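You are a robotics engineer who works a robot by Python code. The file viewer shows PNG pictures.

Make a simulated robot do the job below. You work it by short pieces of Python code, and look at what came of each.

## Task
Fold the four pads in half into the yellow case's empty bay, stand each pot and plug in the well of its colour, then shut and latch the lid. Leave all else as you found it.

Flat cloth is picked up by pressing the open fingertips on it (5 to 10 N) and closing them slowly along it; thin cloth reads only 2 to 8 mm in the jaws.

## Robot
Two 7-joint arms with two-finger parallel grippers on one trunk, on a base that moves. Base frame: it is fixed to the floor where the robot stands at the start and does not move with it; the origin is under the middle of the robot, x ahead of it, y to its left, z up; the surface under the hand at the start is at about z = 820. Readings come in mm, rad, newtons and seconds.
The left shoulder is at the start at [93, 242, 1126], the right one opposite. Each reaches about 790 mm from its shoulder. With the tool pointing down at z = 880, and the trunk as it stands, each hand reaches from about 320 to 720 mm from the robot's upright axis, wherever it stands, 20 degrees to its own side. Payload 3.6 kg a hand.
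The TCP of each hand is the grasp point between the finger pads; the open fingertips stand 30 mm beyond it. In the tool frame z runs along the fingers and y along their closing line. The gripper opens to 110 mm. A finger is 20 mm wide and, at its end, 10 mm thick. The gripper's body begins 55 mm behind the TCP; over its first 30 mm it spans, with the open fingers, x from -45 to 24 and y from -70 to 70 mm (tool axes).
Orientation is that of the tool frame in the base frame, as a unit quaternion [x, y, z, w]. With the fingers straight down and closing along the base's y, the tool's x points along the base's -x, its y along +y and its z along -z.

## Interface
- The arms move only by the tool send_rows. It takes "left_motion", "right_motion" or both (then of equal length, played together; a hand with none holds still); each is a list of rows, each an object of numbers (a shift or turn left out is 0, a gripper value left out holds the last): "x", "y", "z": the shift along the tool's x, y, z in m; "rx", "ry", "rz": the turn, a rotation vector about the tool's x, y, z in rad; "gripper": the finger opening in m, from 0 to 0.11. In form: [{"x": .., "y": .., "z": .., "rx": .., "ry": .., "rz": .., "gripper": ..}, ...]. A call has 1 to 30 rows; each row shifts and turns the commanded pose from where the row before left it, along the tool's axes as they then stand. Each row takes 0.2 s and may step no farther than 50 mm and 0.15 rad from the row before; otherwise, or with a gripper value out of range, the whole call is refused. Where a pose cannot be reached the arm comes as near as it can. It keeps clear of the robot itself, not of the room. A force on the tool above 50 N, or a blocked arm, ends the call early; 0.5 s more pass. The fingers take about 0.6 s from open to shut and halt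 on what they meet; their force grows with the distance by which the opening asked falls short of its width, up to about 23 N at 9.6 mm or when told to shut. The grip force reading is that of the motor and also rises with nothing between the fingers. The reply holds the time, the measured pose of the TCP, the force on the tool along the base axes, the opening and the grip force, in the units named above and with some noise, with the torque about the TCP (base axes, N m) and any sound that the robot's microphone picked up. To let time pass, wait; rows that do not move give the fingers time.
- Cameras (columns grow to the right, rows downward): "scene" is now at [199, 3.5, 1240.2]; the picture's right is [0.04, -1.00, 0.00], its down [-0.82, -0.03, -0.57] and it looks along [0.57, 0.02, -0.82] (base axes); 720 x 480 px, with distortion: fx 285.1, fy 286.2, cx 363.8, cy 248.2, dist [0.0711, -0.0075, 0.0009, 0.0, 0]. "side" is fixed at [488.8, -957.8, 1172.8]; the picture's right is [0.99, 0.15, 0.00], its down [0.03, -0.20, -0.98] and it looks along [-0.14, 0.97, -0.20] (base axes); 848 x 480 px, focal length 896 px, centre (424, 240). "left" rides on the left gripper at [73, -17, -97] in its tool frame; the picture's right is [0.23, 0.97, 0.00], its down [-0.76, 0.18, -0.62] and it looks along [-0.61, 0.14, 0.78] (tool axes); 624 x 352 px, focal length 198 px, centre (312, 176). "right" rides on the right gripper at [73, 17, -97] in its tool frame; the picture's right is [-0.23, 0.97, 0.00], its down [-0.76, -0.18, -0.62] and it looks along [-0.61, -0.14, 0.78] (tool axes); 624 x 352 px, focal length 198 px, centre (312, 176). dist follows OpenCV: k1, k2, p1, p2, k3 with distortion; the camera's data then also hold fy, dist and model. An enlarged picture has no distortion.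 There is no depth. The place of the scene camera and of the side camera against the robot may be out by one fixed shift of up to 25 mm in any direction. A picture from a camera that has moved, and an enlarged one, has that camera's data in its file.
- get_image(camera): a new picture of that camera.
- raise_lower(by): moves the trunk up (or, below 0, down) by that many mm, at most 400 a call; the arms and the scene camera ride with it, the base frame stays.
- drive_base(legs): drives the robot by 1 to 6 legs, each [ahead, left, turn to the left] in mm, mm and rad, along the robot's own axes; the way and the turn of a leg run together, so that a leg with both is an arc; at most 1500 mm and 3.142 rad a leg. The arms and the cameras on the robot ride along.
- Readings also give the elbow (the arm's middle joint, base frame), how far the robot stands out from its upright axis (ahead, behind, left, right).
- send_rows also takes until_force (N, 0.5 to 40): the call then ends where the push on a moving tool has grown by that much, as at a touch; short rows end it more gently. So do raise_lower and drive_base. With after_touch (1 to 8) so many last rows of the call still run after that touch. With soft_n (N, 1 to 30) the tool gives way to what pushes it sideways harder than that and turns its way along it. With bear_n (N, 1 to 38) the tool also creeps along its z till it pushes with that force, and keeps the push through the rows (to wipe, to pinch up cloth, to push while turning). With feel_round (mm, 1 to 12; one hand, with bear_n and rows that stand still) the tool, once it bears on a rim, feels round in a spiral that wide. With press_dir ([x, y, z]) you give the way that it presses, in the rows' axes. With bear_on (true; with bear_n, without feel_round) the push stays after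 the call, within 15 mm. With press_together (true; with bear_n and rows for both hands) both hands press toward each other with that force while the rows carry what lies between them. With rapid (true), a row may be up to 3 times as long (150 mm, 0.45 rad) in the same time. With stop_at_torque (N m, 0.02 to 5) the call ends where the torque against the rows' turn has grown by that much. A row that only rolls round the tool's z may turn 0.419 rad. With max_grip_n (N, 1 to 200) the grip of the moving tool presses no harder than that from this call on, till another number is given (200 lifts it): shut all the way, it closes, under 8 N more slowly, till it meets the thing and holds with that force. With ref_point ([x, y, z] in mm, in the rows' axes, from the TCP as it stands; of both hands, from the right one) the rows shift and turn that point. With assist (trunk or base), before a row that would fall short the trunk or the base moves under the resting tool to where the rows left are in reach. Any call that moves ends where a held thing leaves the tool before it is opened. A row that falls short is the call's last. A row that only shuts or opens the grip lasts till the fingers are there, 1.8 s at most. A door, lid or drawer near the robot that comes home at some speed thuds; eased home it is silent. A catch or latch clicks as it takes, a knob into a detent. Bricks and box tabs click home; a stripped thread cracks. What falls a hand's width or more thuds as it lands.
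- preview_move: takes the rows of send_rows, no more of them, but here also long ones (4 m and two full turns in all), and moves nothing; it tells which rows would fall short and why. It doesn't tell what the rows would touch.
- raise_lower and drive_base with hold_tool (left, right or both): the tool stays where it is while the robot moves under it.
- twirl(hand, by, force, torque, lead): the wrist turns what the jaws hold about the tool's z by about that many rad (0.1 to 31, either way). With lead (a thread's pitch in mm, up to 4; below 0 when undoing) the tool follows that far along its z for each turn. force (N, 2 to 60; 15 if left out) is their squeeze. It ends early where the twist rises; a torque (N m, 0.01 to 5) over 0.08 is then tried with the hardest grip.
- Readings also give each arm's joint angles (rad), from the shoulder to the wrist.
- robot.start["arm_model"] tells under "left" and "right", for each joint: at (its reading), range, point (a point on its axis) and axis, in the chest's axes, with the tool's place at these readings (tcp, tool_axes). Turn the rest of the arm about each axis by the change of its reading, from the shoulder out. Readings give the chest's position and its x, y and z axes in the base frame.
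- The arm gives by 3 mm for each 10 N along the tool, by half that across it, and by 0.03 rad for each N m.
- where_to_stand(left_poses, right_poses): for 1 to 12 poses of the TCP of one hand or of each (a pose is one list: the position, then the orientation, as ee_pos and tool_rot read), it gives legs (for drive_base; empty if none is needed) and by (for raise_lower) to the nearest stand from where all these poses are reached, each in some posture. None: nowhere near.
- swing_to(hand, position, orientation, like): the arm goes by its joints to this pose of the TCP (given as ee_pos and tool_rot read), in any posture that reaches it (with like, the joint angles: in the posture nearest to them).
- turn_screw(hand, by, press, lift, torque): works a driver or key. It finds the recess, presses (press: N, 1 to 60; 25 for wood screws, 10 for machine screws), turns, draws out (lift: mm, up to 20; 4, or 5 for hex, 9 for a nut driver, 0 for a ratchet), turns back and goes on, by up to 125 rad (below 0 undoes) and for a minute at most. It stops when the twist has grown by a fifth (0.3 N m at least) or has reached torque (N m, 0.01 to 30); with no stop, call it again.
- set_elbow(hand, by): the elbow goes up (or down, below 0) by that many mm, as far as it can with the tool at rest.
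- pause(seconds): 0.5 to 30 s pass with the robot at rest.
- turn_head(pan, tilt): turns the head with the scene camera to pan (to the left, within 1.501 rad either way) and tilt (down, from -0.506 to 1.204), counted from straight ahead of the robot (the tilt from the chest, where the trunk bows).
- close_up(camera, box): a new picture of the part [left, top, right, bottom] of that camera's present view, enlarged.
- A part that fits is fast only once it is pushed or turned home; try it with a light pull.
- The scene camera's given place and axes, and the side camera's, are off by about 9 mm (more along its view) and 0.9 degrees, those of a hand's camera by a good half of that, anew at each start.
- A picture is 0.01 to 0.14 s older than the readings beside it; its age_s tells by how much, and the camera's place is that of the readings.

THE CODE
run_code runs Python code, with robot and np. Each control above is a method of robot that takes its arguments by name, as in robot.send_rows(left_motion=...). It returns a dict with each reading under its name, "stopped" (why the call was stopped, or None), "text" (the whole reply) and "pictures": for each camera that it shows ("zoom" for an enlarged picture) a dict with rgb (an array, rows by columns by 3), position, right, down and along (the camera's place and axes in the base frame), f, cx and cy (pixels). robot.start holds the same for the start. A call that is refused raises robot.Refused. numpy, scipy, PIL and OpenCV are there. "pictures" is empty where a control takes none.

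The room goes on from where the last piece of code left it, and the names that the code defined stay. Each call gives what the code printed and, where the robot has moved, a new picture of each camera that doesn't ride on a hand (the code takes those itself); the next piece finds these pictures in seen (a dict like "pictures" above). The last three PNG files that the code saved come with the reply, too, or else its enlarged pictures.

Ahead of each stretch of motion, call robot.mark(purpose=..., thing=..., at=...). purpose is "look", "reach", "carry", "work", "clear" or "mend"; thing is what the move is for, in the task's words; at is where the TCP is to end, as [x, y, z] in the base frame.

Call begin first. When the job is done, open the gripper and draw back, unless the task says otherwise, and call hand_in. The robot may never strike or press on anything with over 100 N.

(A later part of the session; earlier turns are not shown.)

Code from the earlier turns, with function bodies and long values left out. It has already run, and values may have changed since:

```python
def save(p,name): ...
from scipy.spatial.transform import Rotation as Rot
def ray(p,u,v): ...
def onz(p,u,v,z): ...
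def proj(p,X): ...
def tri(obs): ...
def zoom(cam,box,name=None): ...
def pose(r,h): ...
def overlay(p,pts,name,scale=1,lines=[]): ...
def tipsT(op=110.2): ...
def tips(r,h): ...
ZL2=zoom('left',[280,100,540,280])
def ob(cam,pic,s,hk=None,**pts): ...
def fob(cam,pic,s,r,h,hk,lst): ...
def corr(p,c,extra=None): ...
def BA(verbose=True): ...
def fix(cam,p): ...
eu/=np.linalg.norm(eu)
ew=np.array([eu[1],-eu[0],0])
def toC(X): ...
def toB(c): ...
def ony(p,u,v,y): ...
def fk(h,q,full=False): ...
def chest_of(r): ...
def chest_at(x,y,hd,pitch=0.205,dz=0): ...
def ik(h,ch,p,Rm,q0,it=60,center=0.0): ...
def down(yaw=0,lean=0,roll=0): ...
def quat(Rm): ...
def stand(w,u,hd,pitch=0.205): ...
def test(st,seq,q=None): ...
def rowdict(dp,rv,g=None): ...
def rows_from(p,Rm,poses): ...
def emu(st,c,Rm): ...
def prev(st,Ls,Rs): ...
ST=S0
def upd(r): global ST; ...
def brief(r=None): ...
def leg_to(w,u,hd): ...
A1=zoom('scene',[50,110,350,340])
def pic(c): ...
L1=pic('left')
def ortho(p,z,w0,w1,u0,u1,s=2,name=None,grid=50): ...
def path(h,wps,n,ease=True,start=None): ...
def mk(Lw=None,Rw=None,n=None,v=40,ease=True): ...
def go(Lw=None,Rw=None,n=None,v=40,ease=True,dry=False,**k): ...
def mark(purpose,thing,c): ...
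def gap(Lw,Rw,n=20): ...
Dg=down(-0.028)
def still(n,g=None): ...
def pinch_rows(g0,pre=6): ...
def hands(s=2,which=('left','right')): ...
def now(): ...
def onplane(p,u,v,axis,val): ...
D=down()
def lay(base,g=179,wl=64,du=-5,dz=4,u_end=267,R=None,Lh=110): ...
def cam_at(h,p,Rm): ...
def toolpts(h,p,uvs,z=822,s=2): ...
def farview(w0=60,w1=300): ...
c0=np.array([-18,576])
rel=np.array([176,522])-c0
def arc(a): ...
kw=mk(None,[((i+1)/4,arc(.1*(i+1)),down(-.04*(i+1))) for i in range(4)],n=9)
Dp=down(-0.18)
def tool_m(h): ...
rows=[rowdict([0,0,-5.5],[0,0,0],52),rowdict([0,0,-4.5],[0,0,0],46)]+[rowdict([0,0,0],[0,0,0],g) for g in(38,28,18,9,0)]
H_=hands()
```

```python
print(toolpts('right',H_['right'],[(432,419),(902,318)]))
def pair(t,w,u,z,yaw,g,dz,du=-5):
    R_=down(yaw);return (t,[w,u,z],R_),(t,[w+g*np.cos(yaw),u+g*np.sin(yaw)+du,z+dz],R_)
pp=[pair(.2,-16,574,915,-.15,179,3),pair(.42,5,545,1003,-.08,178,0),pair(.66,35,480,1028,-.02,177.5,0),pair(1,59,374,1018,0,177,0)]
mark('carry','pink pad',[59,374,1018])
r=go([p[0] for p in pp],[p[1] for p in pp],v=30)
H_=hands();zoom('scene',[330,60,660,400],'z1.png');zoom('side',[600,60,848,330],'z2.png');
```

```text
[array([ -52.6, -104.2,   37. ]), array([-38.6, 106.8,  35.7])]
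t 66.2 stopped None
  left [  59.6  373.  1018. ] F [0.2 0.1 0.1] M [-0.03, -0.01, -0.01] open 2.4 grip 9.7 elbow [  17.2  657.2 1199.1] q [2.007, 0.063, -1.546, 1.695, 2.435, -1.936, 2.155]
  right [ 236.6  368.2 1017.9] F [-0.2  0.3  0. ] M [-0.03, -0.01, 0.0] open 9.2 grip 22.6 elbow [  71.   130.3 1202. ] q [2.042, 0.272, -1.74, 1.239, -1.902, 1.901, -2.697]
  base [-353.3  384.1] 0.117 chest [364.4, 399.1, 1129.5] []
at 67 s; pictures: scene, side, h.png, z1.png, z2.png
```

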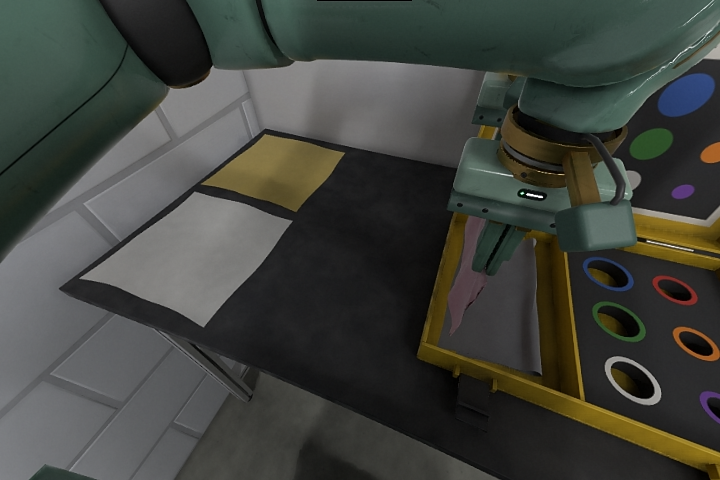

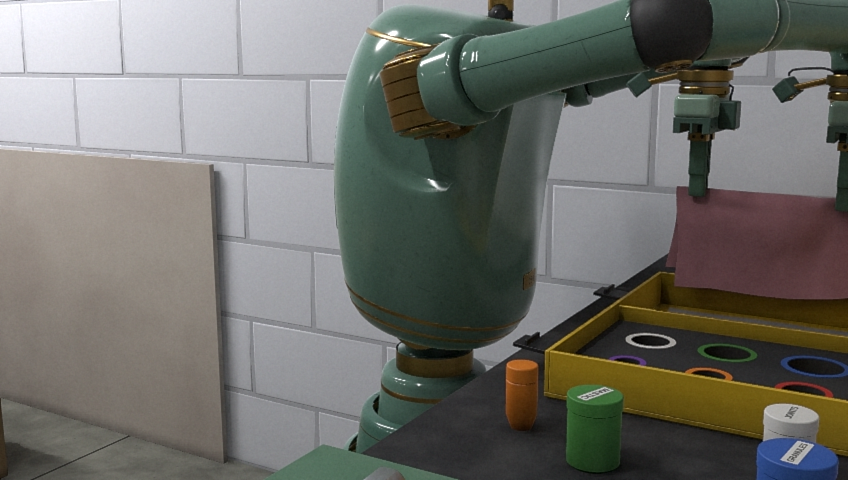

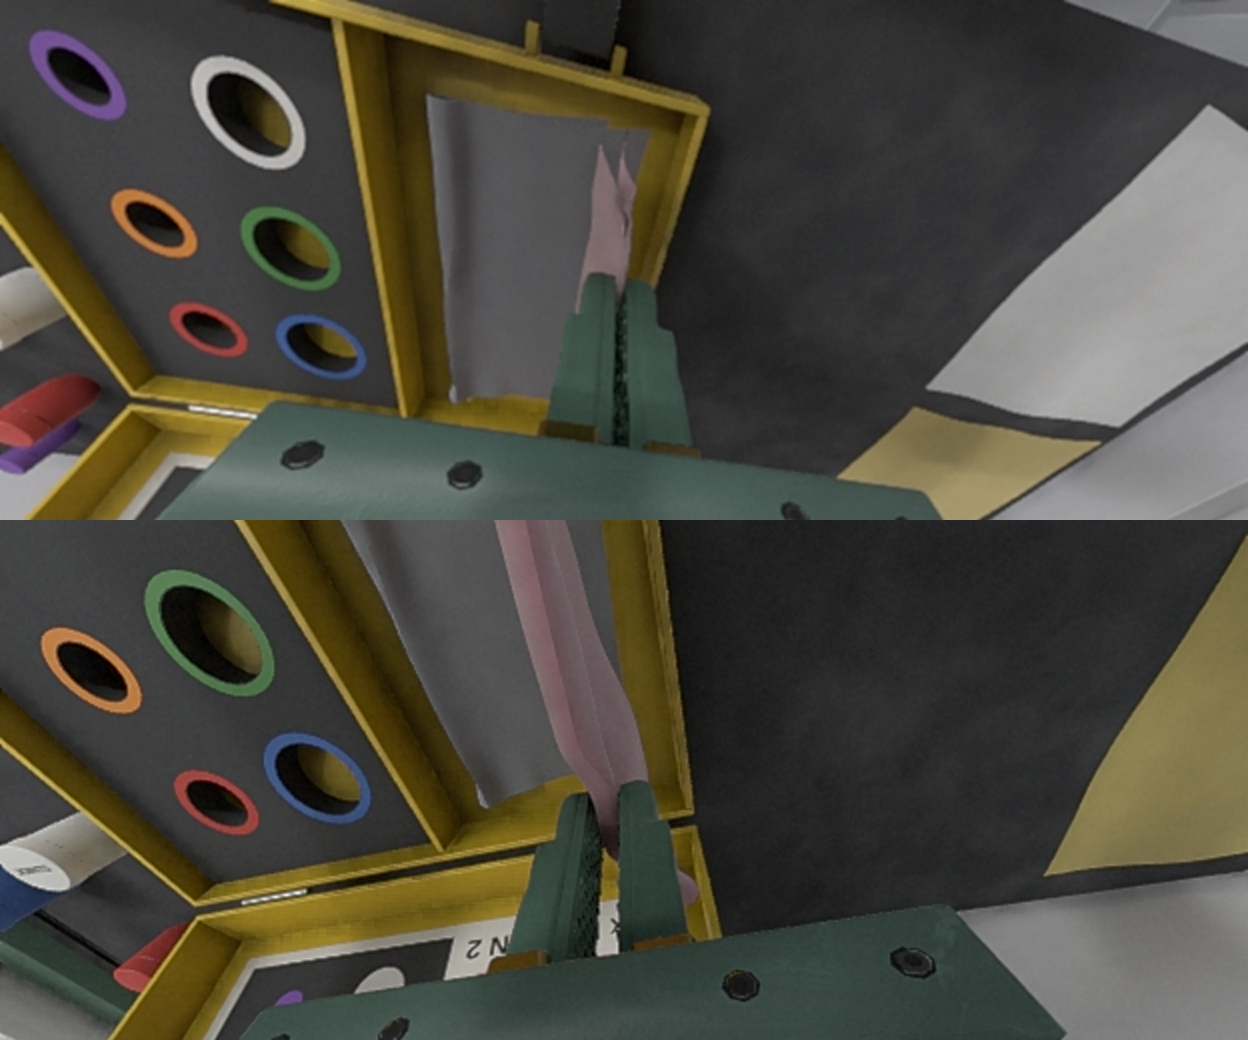

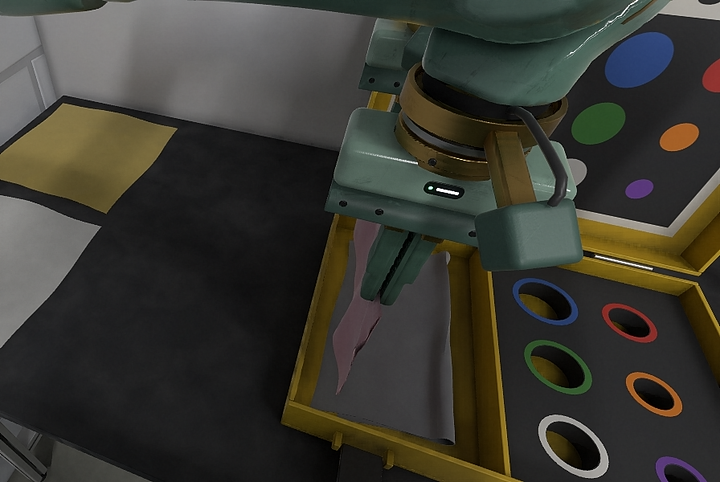

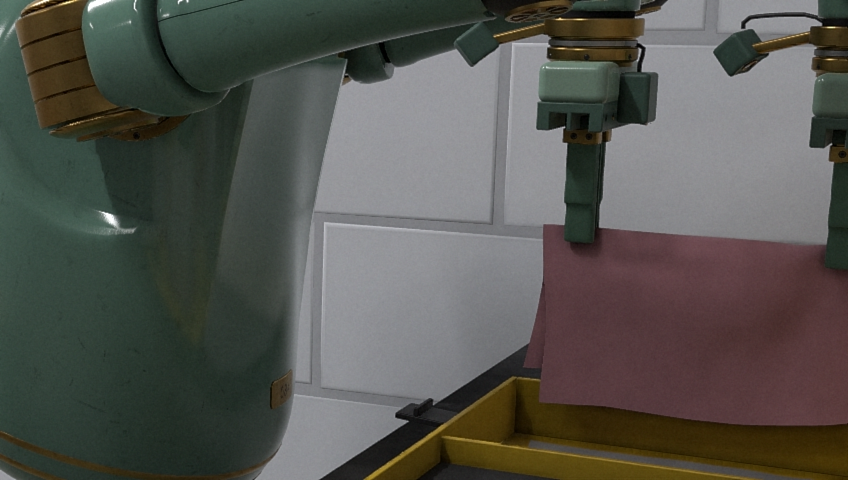

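```python
mark('work','pink pad',[60,268,872])
Lw,Rw=lay(830,g=178,wl=60,du=-3,dz=3,u_end=266,Lh=114)
r=go(Lw,Rw,n=16)
H_=hands();zoom('scene',[400,160,660,420],'z1.png');
```

```text
t 70.5 stopped None
  left [ 60.7 267.6 870.6] F [0.5 0.1 0.2] M [-0.01, 0.02, -0.01] open 2.4 grip 9.5 elbow [  15.   552.8 1091.9] q [1.674, -0.278, -1.677, 1.344, 2.033, -1.768, 2.065]
  right [238.5 264.4 873.6] F [-0.3  0.4  0. ] M [-0.04, 0.0, -0.01] open 9.2 grip 22.9 elbow [  61.9   43.7 1127. ] q [1.808, 0.559, -1.815, 1.459, -2.0, 1.609, -2.616]
  base [-353.3  384.1] 0.117 chest [364.7, 398.8, 1128.7] []
at 70 s; pictures: scene, side, h.png, z1.png
```

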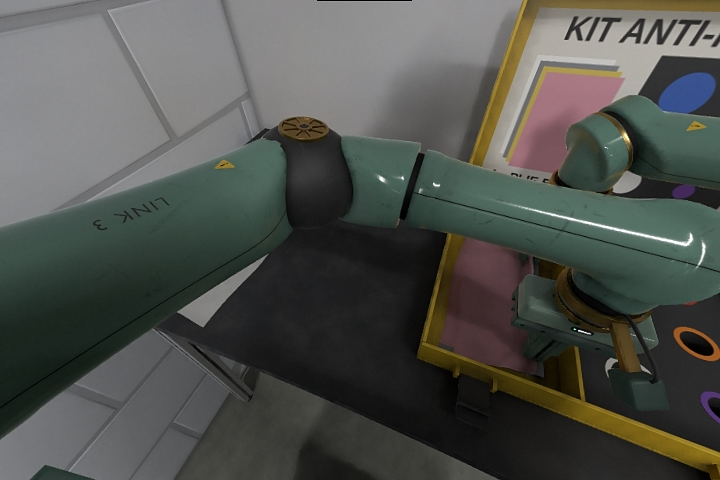

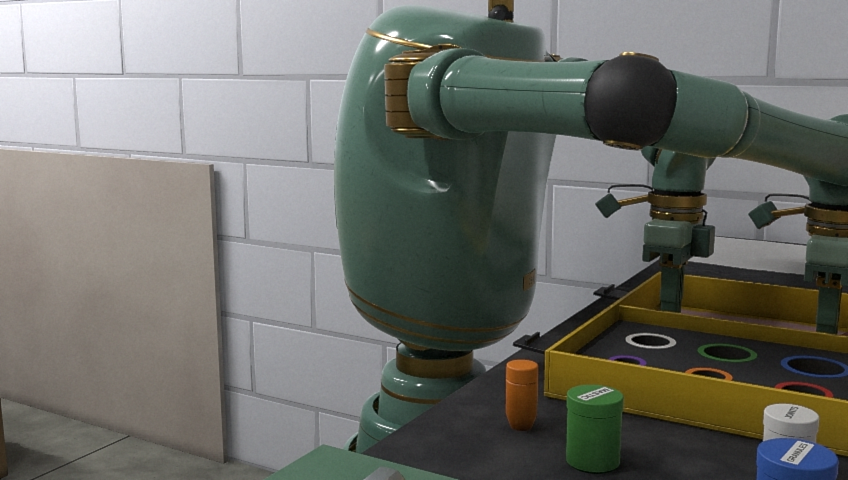

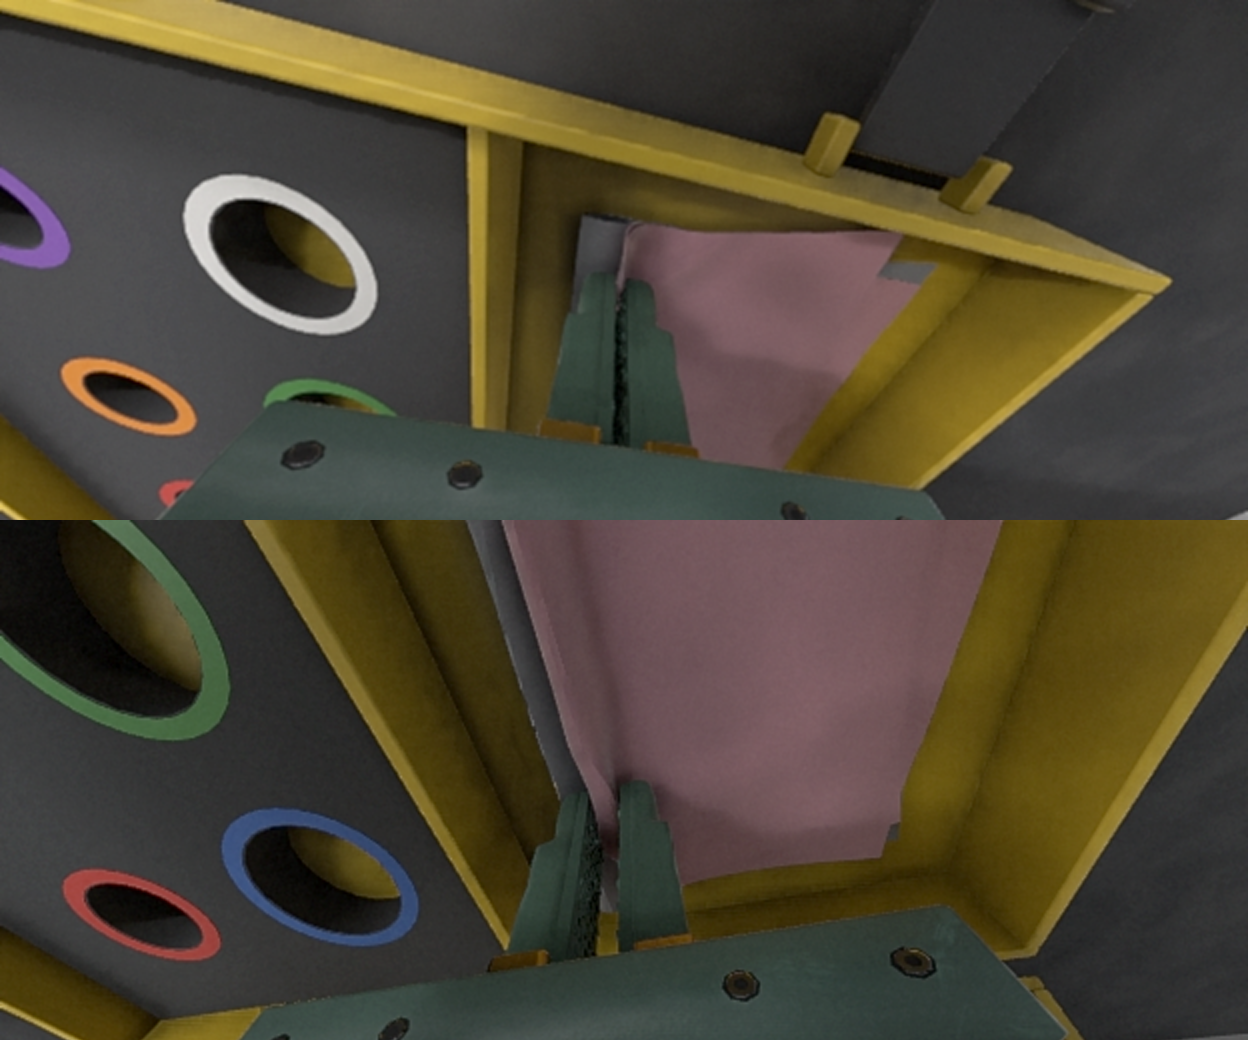

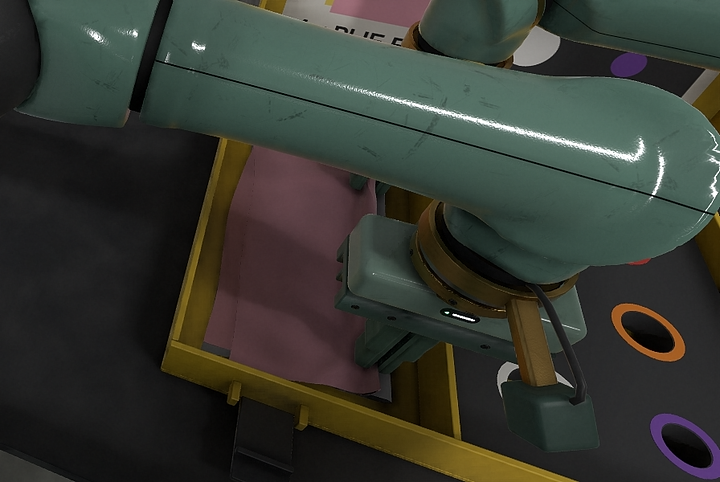

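```python
X,e=tri([(fix('scene',A1),184/1.5,298/1.5),(fix('left',L1),1199/2,268/2),(fix('left',ZL2),1089/2,345/2)]);print(toC(X),e)
X,e=tri([(fix('scene',A1),184/1.5,298/1.5),(fix('left',L1),1199/2,268/2)]);print(toC(X),e)
def sim(h,wps,n=24):
    q=np.array(ST[h+'_joint angles']);out=[]
    for p,Rm,_ in path(h,wps,n):
        q,e,pts=ik(h,chest_of(ST),p,Rm,q);out.append(np.r_[toC(p),toC(pts[3]),e,q*10])
    return np.array(out)
Dw=down(-np.pi/2-.028)
print(sim('left',[(.1,[60,262,935],D),(.4,[66,560,935],down(-1)),(.55,[69,746,856],Dw),(1,[72,470,856],Dw)]))
```

```text
[ -61.7  697.3 1012. ] [66.1, 127.3, 168.7]
[  36.7 1023.3  896.3] [1.9, 1.9]
[[  60.3  264.5  890.6   15.9  550.4 1104.3    0.    17.1   -2.8  -16.5   13.4   20.8  -18.    20.8]
 [  60.1  262.6  914.    16.1  548.9 1119.7    0.    17.6   -2.9  -16.3   13.4   21.5  -18.3   21. ]
 [  60.   262.   932.3   15.9  548.1 1131.9    0.    18.    -2.9  -16.1   13.4   22.   -18.6   21.1]
 [  60.1  264.5  935.    16.6  550.7 1131.2    0.1   18.    -2.8  -15.9   13.5   22.   -18.8   20.5]
 [  60.4  282.4  935.    21.1  569.2 1126.7    0.    17.8   -2.2  -15.8   14.2   21.9  -19.    19.5]
 [  61.2  317.5  935.    26.3  604.8 1121.4    0.    17.6   -1.1  -15.6   15.5   21.8  -19.3   18.3]
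 [  62.2  367.5  935.    26.7  654.6 1114.5    0.    17.4    0.5  -15.3   17.1   21.8  -19.7   17. ]
 [  63.4  428.2  935.    16.5  713.3 1105.6    0.1   17.1    2.4  -15.    18.7   21.9  -20.2   15.2]
 [  64.7  493.6  935.    -6.9  772.6 1095.3    0.1   16.6    4.4  -14.5   19.9   22.1  -20.7   13. ]
 [  65.9  556.   935.   -39.7  822.6 1085.2    0.1   16.1    6.3  -13.8   20.6   22.3  -21.3   10.4]
 [  67.2  629.7  915.9  -89.7  869.1 1062.6    0.    14.6    8.4  -12.6   20.8   21.7  -21.6    6.5]
 [  68.4  710.2  876.5 -147.8  900.8 1039.2    0.    12.3   10.1  -11.    20.3   20.3  -20.9    1.3]
 [  69.   746.   856.  -170.2  908.7 1031.7    0.2   11.2   10.7  -10.2   19.7   19.5  -20.2   -2.3]
 [  69.   745.5  856.  -169.9  908.5 1031.6    0.    11.2   10.7  -10.2   19.7   19.5  -20.3   -2.3]
 [  69.   742.6  856.  -168.4  907.7 1031.     0.    11.2   10.6  -10.2   19.7   19.5  -20.3   -2.2]
 [  69.1  735.   856.  -164.4  905.5 1029.5    0.1   11.3   10.5  -10.3   19.8   19.5  -20.4   -1.9]
 [  69.3  721.3  856.  -156.9  901.  1026.8    0.    11.4   10.2  -10.5   20.    19.6  -20.5   -1.4]
 [  69.5  700.4  856.  -145.   893.5 1022.9    0.    11.6    9.7  -10.8   20.1   19.6  -20.7   -0.7]
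 [  69.8  672.3  856.  -128.2  881.7 1018.2    0.    11.9    9.1  -11.2   20.3   19.6  -21.     0.3]
 [  70.2  637.5  856.  -106.7  864.5 1013.4    0.    12.3    8.2  -11.7   20.4   19.7  -21.3    1.4]
 [  70.6  597.5  856.   -81.9  840.9 1009.4    0.    12.6    7.2  -12.2   20.3   19.7  -21.5    2.5]
 [  71.1  554.3  856.   -56.8  811.2 1006.9    0.    13.     5.9  -12.7   20.    19.7  -21.7    3.6]
 [  71.6  510.8  856.   -34.5  777.2 1005.8    0.    13.3    4.7  -13.2   19.5   19.7  -21.7    4.5]
 [  72.   470.   856.   -17.5  742.4 1005.9    0.    13.5    3.5  -13.5   18.8   19.7  -21.7    5.1]]
at 70 s; pictures: none, as the robot has not moved
```

```python
mark('clear','pink pad',[60,262,935])
r=go([(.3,[60.5,265,871],D,24),(.55,[60.5,257,876],D,26),(1,[61,264,935],D,34)],[(.3,[238.5,262,874],D,24),(.55,[238.5,254,879],D,26),(1,[236,259,942],D,34)],n=8,ease=False)
H_=hands()
mark('reach','white pad',[68,749,852])
r=go([(.3,[63,400,945],down(-.45),65),(.65,[67,640,925],down(-1.2),100),(.88,[68,744,882],Dw,110),(1,[68,749,860],Dw,110)],v=44)
H2=pic('left');overlay(H2,[],'z2.png',2)
ortho(fix('scene',zoom('scene',[420,200,580,400])),832,0,310,215,410,2.5,'z1.png',grid=20);
```

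```text
t 72.6 stopped None
  left [ 60.8 263.7 935.5] F [-0.1  0.2  0. ] M [-0.03, -0.02, 0.0] open 32.3 grip 0.1 elbow [  16.3  550.1 1132.1] q [1.806, -0.288, -1.593, 1.344, 2.204, -1.881, 2.121]
  right [235.7 259.1 942.2] F [-0.2  0.2  0.1] M [-0.03, -0.03, 0.0] open 35.4 grip 0.1 elbow [  54.9   34.1 1165.1] q [1.951, 0.59, -1.806, 1.504, -1.951, 1.733, -2.674]
  base [-353.2  384. ] 0.117 chest [365.1, 398.7, 1127.9] []
t 77.5 stopped None
  left [ 66.  748.9 858.2] F [0.1 0.2 0. ] M [-0.02, 0.01, 0.01] open 109.1 grip 0.0 elbow [-174.9  909.5 1027.9] q [1.075, 1.07, -0.956, 1.981, 1.969, -2.056, -0.218]
  right [235.5 259.2 942.1] F [-0.3  0.   0. ] M [0.01, -0.05, 0.0] open 35.4 grip 0.0 elbow [  54.9   34.1 1165.1] q [1.948, 0.59, -1.806, 1.503, -1.951, 1.731, -2.674]
  base [-353.3  384.1] 0.117 chest [364.8, 399.4, 1128.8] []
at 77 s; pictures: scene, side, h.png, z2.png, z1.png
```

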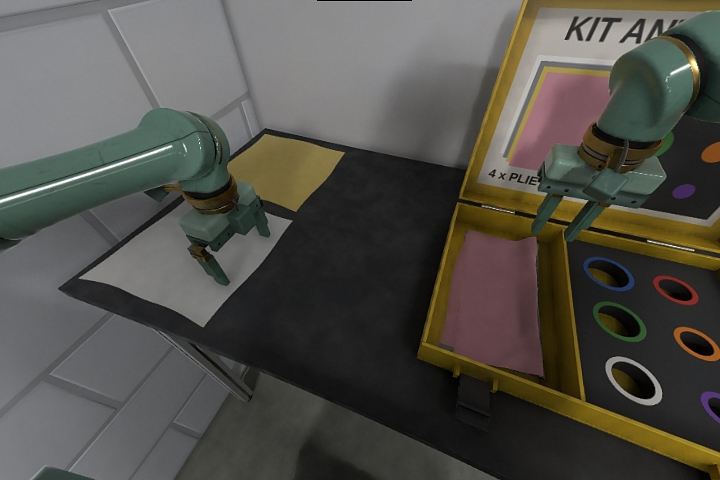

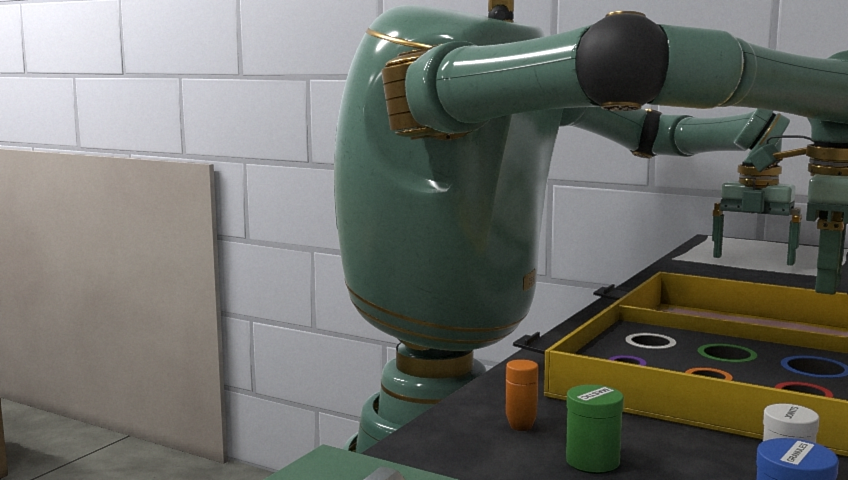

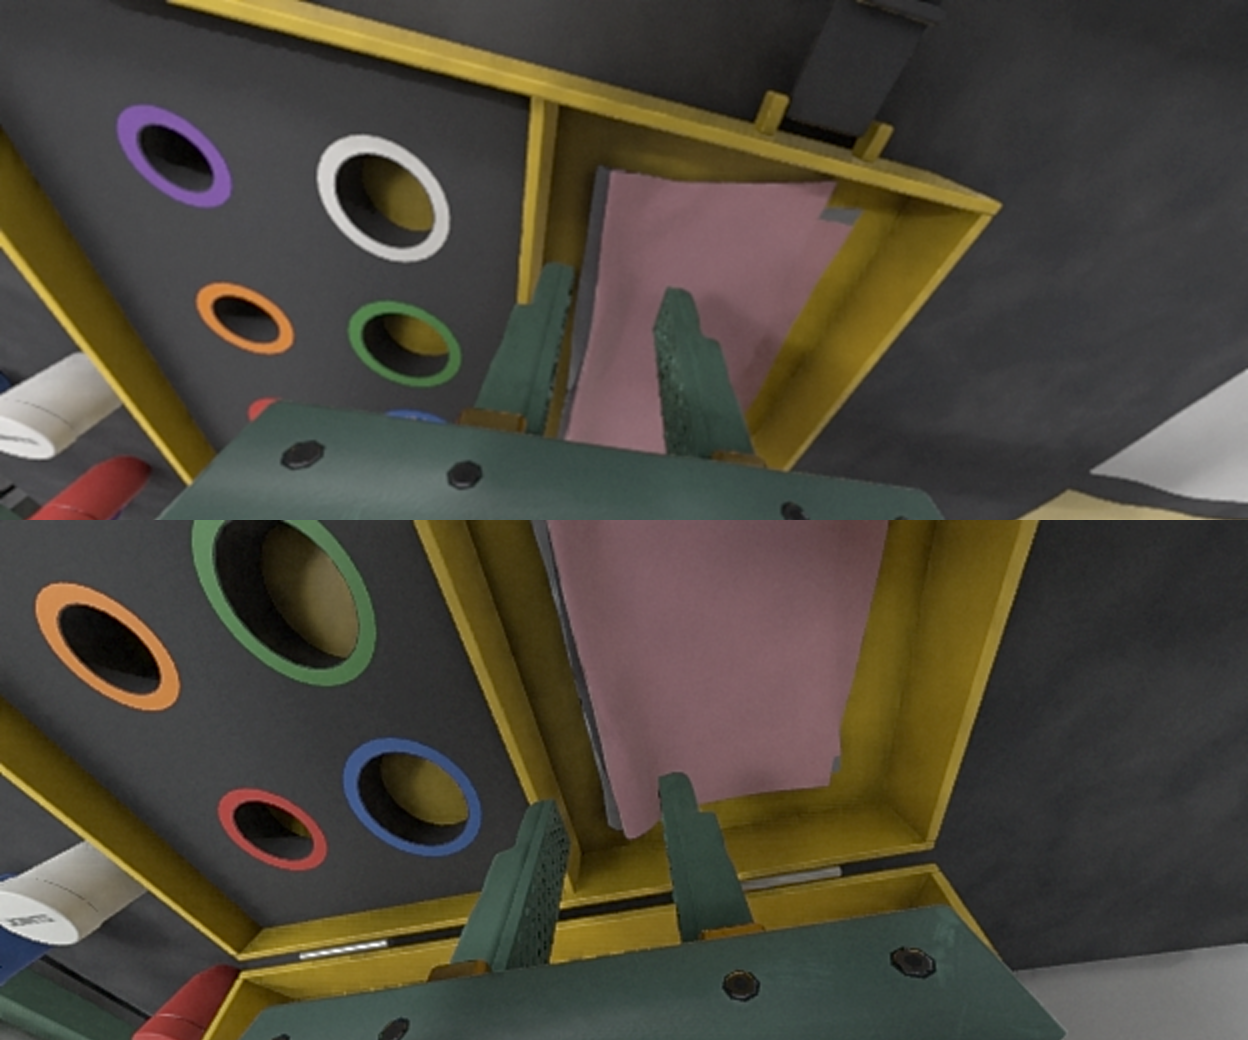

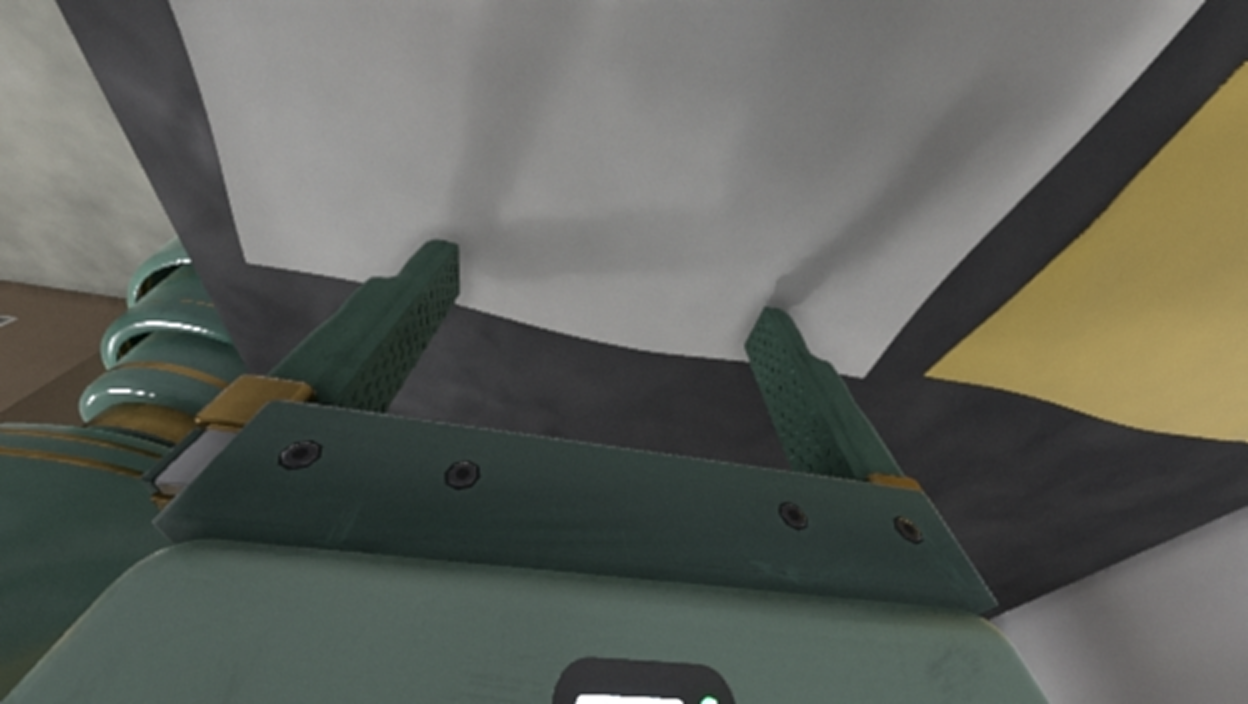

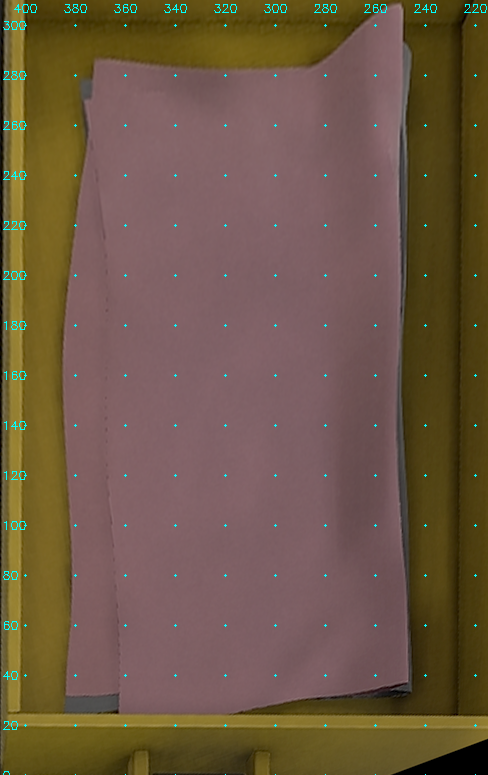

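```python
print(toolpts('left',H2,[(245,263),(865,377)]))
mark('work','white pad',[68,749,850])
upd(robot.send_rows(left_motion=still(5),bear_n=7));brief();print(tool_m('left'));print(Rot.from_matrix(Dw.T@pose(ST,'left')[1]).as_rotvec()*1000)
```

```text
[array([ -19.8, -134.7,   38.9]), array([-20.9, 120.3,  38.5])]
t 78.6 stopped None
  left [ 66.3 748.9 850.2] F [1.6 0.3 6.8] M [0.16, 0.3, -0.05] open 108.8 grip 0.1 elbow [-175.5  908.3 1024. ] q [1.056, 1.063, -0.956, 1.97, 1.943, -2.042, -0.236]
  right [235.4 259.1 942.3] F [-0.2  0.   0.1] M [0.01, -0.04, 0.0] open 35.4 grip 0.1 elbow [  54.9   34.1 1165.1] q [1.948, 0.59, -1.806, 1.503, -1.951, 1.731, -2.674]
  base [-353.3  384.1] 0.115 chest [364.4, 399.2, 1129.0] []
(array([ 0.9,  1.3, -6.8]), array([0.3, 0. , 0. ]), np.float64(-55.6961133792918))
[ 2.2 -3.3 -2.5]
at 79 s; pictures: scene, side
```

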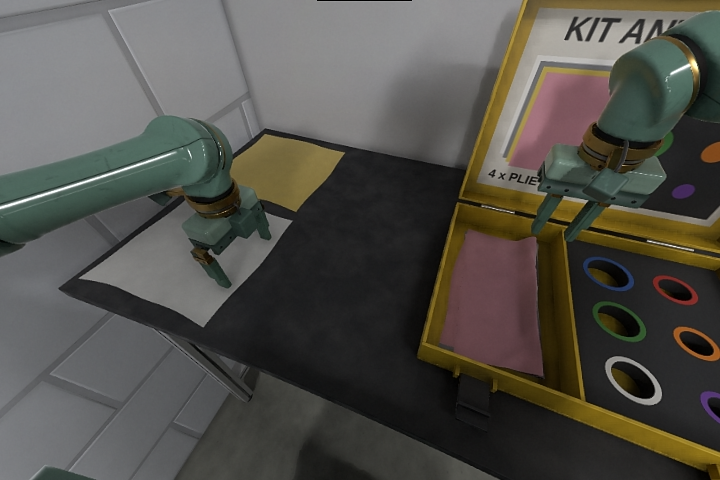

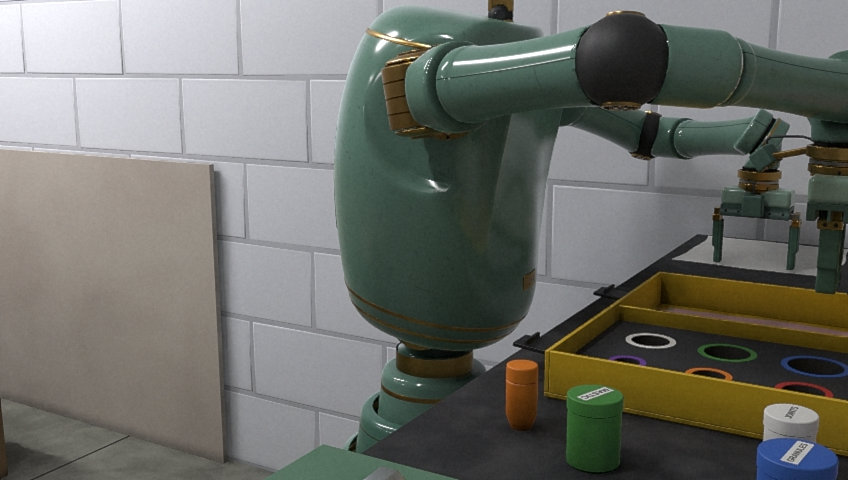

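```python
upd(robot.send_rows(left_motion=[rowdict([0,0,0],[0.013,0,0])]+still(2),bear_n=7));print(tool_m('left'));print(Rot.from_matrix(Dw.T@pose(ST,'left')[1]).as_rotvec()*1000);brief()
```

```text
(array([ 0.6, -0.3, -6.4]), array([-0.2,  0. , -0. ]), np.float64(31.85570469075286))
[ 6.6 -2.8 -2.5]
t 79.4 stopped None
  left [ 66.4 749.  850.1] F [0.  0.7 6.4] M [-0.05, -0.19, 0.01] open 108.8 grip 0.0 elbow [-174.3  907.9 1023.9] q [1.061, 1.059, -0.96, 1.965, 1.95, -2.046, -0.234]
  right [235.2 259.2 942.2] F [-0.3  0.   0.2] M [0.0, -0.05, 0.0] open 35.4 grip 0.0 elbow [  54.9   34.1 1165.1] q [1.948, 0.59, -1.806, 1.503, -1.951, 1.731, -2.674]
  base [-353.3  384.1] 0.117 chest [364.3, 399.4, 1128.9] []
at 79 s; pictures: scene, side
```

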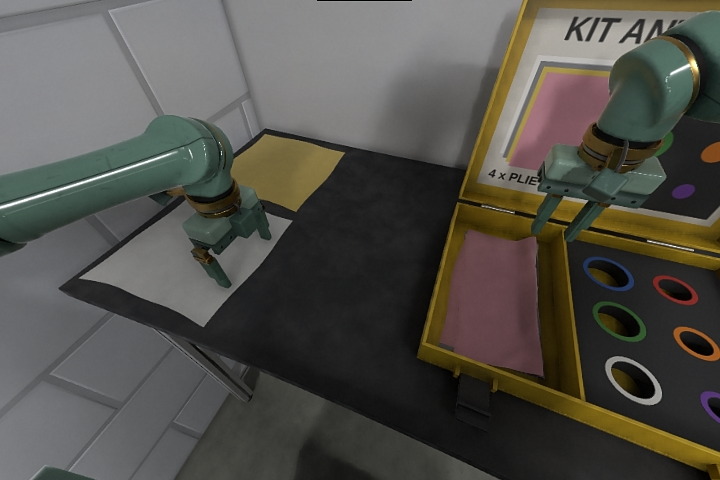

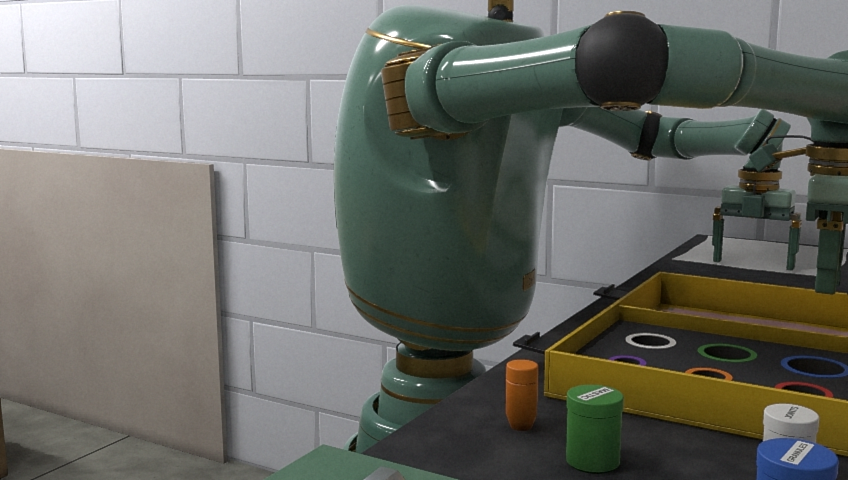

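```python
def slide(dw,du,n,rx=0,first=True,last=True,f=9,drz=0):
    p,Rm=pose(ST,'left');d=Rm.T@(dw*ew+du*eu);d[2]=0
    wts=np.ones(n)
    if first: wts[0]=.4;wts[1]=.8
    if last: wts[-1]=.4;wts[-2]=.8
    wts/=wts.sum()
    rows=[rowdict(d*x,[rx if i==0 else 0,0,0]) for i,x in enumerate(wts)]
    t=robot.preview_move(left_motion=rows)['text']
    if 'every row' not in t: print(t);return
    upd(robot.send_rows(left_motion=rows,bear_n=f));brief();print(tool_m('left'))
mark('carry','white pad',[70,466,850])
slide(2,-120,8,rx=-.004)
H2=pic('left');overlay(H2,[],'z2.png',2);
```

```text
t 81.4 stopped None
  left [ 68.6 631.9 849.4] F [3.5 6.6 9.6] M [0.2, 0.02, -0.05] open 109.1 grip 0.1 elbow [-104.2  859.6 1007. ] q [1.206, 0.796, -1.162, 2.033, 1.96, -2.15, 0.169]
  right [235.1 259.7 942.4] F [-0.4  0.   0.3] M [0.0, -0.06, 0.0] open 35.4 grip 0.1 elbow [  54.9   34.1 1165.1] q [1.948, 0.59, -1.806, 1.503, -1.951, 1.731, -2.674]
  base [-353.3  384.1] 0.117 chest [364.4, 399.9, 1128.9] []
(array([ 7.5,  0.5, -9.6]), array([0.1, 0.2, 0. ]), np.float64(-11.852129105616681))
at 81 s; pictures: scene, side, z2.png
```

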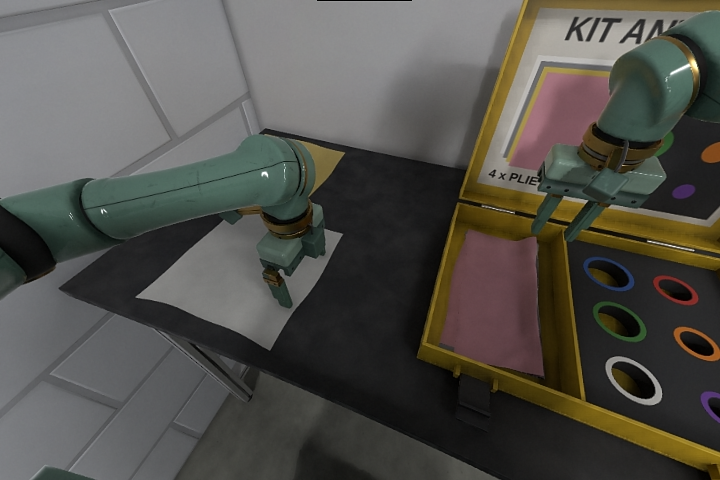

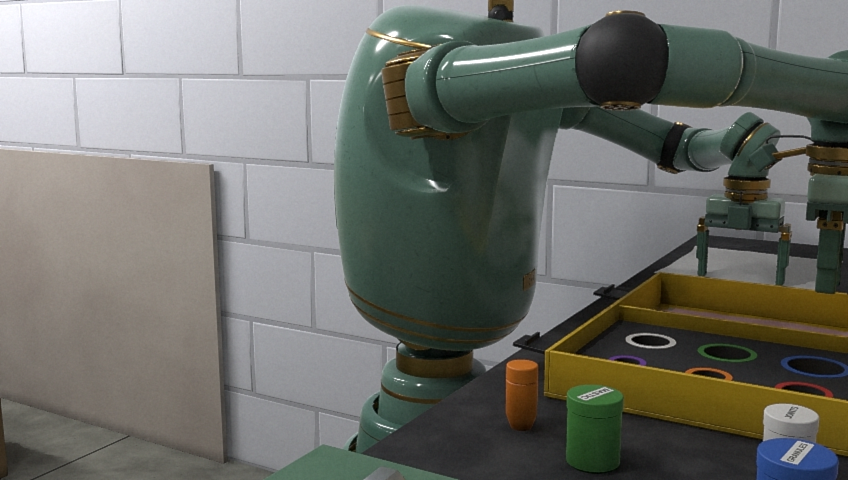

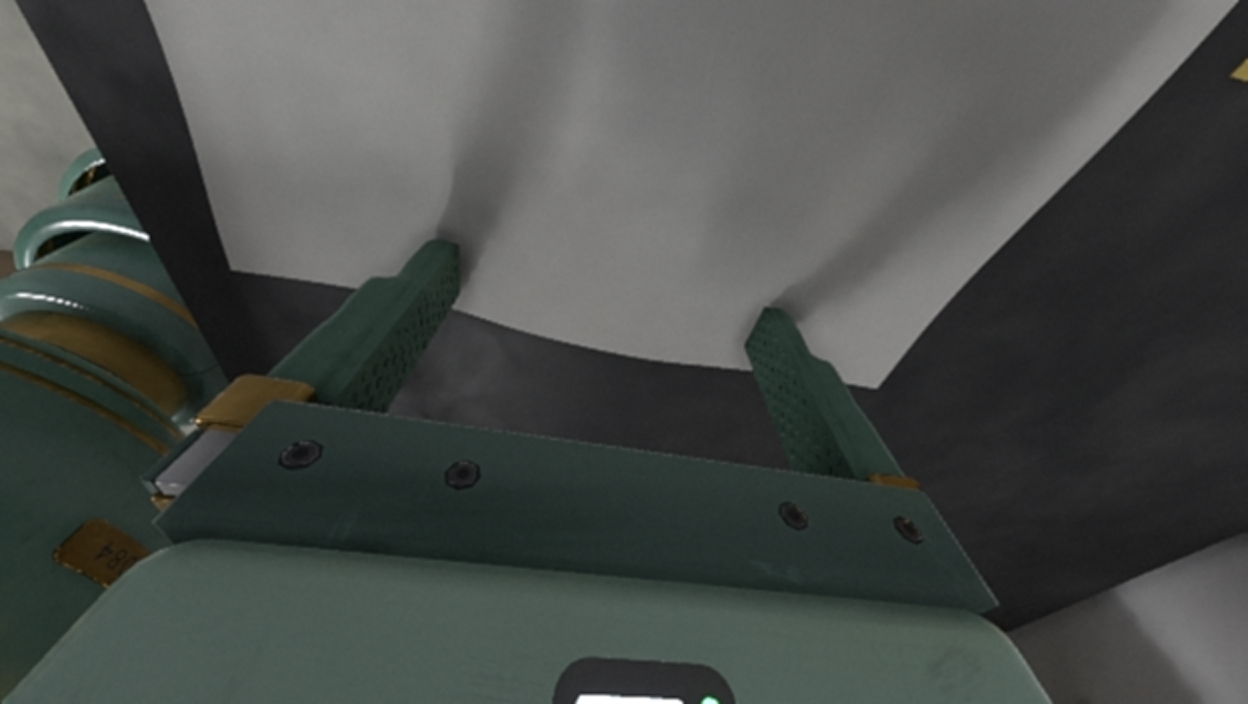

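```python
slide(2,-164,9,rx=.001,f=8)
ortho(fix('scene',zoom('scene',[180,190,460,420])),822,-100,240,400,740,2.5,'z1.png',grid=20);
H2=pic('left');overlay(H2,[],'z2.png',2);
```

```text
t 83.6 stopped None
  left [ 70.9 467.1 849.1] F [1.6 5.2 6.9] M [0.11, -0.13, 0.07] open 109.1 grip 0.0 elbow [ -16.   739.9 1006.1] q [1.358, 0.335, -1.382, 1.869, 1.95, -2.147, 0.511]
  right [235.2 259.6 942.4] F [-0.3  0.   0.3] M [0.0, -0.05, 0.0] open 35.4 grip 0.1 elbow [  54.9   34.1 1165.1] q [1.948, 0.59, -1.806, 1.503, -1.951, 1.731, -2.674]
  base [-353.3  384.1] 0.117 chest [364.4, 399.7, 1128.9] []
(array([ 5.5, -0.6, -6.9]), array([-0.1,  0.2, -0.1]), np.float64(13.634507686187835))
at 84 s; pictures: scene, side, z1.png, z2.png
```

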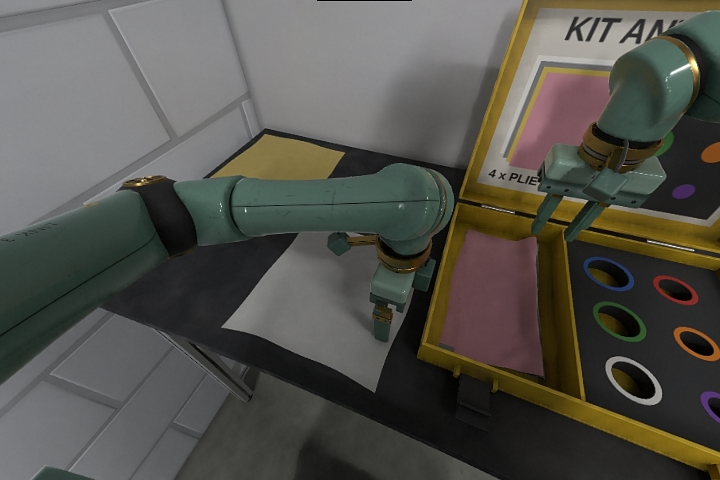

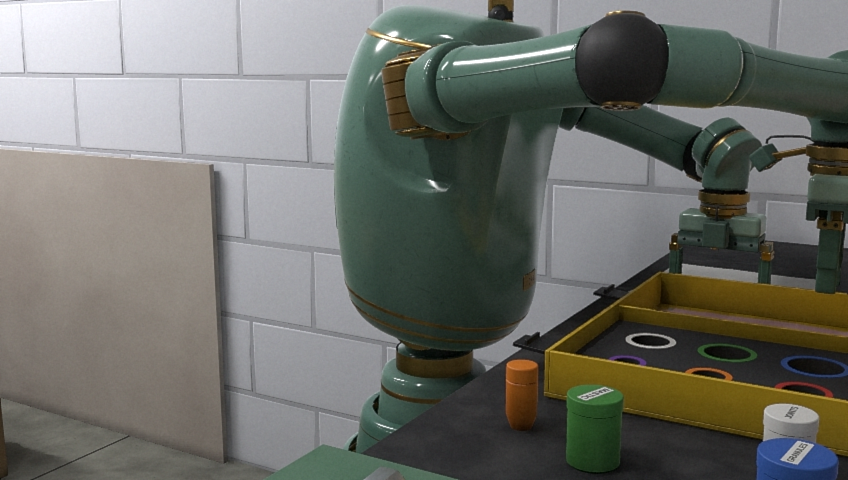

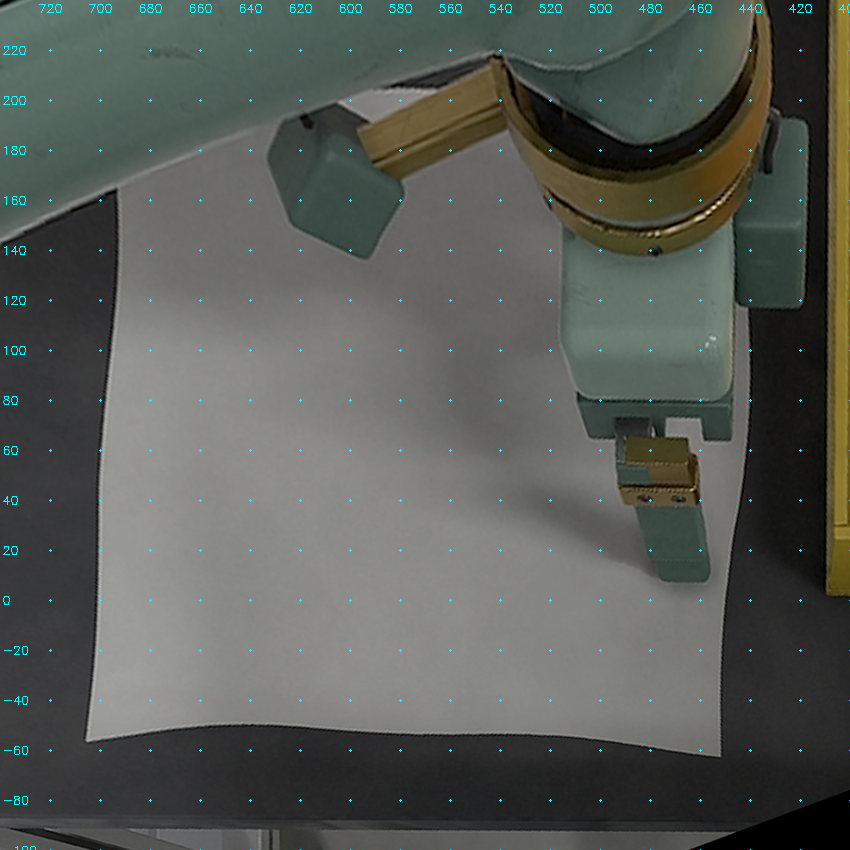

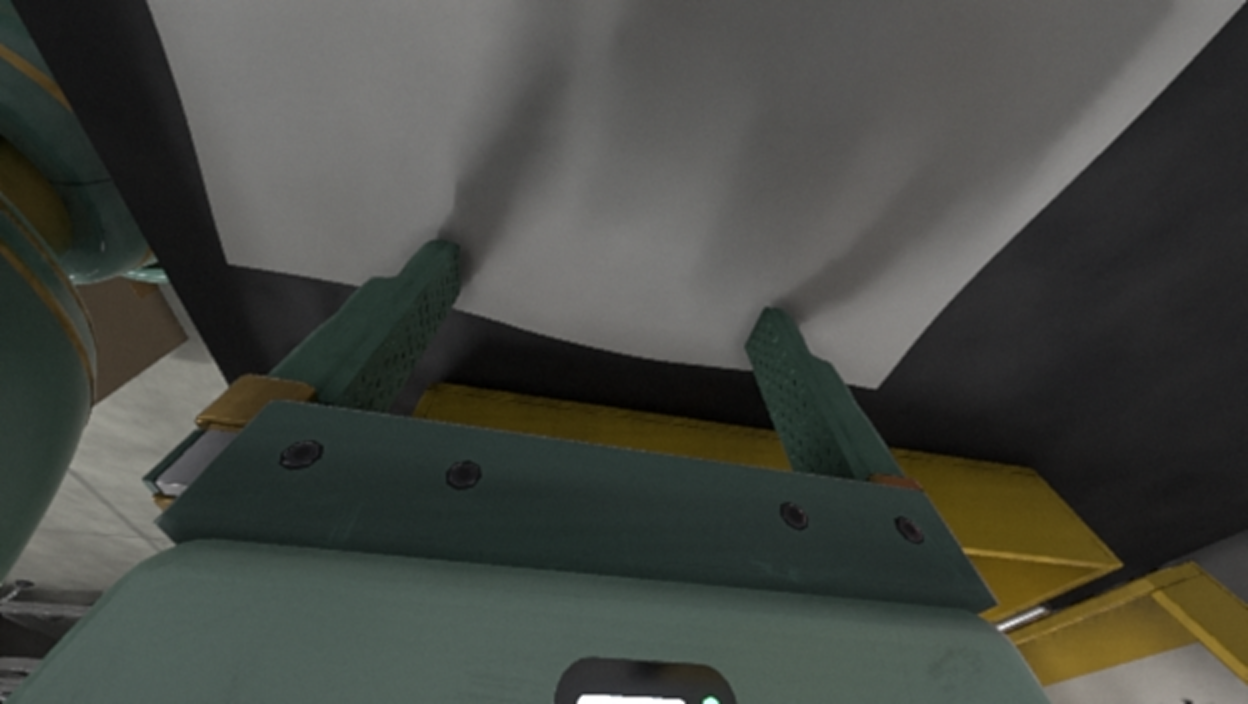

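```python
mark('reach','white pad',[-22,584,852])
Lw=[(.14,[69,469,882],Dw,105),(.45,[15,540,905],down(-.7),75),(.75,[-21,582,895],Dg,52),(1,[-22,584,863],Dg,50)]
Rw=[(.3,[222,300,965],D,42),(.62,[175,490,955],Dg,50),(.85,[159,566,905],Dg,50),(1,[159,570,864],Dg,50)]
print(np.array(gap(Lw,Rw,10)))
r=go(Lw,Rw,v=40)
H_=hands()
```

```text
[[ 164.  -205.6   83.2]
 [ 162.5 -197.5   75.2]
 [ 170.4 -197.1   69.5]
 [ 185.  -191.7   61. ]
 [ 184.9 -132.6   56.2]
 [ 185.9  -79.    53.7]
 [ 184.7  -40.5   38.2]
 [ 180.6  -17.3   19.3]
 [ 180.9  -14.7    8.8]
 [ 181.   -14.     1. ]]
t 89.1 stopped None
  left [-21.8 583.2 859.7] F [0.1 0.  0.2] M [0.0, 0.01, 0.0] open 51.0 grip 0.1 elbow [ -85.1  866.4 1066. ] q [1.522, 0.822, -1.604, 2.374, 1.894, -1.866, 2.0]
  right [159.4 569.9 864.1] F [-0.4  0.4  0.1] M [-0.05, -0.05, 0.0] open 50.3 grip 0.0 elbow [  36.7  311.4 1103. ] q [1.717, -0.33, -1.785, 0.789, -1.97, 1.669, -2.389]
  base [-353.3  384.1] 0.117 chest [364.5, 399.4, 1129.4] []
at 89 s; pictures: scene, side, h.png
```

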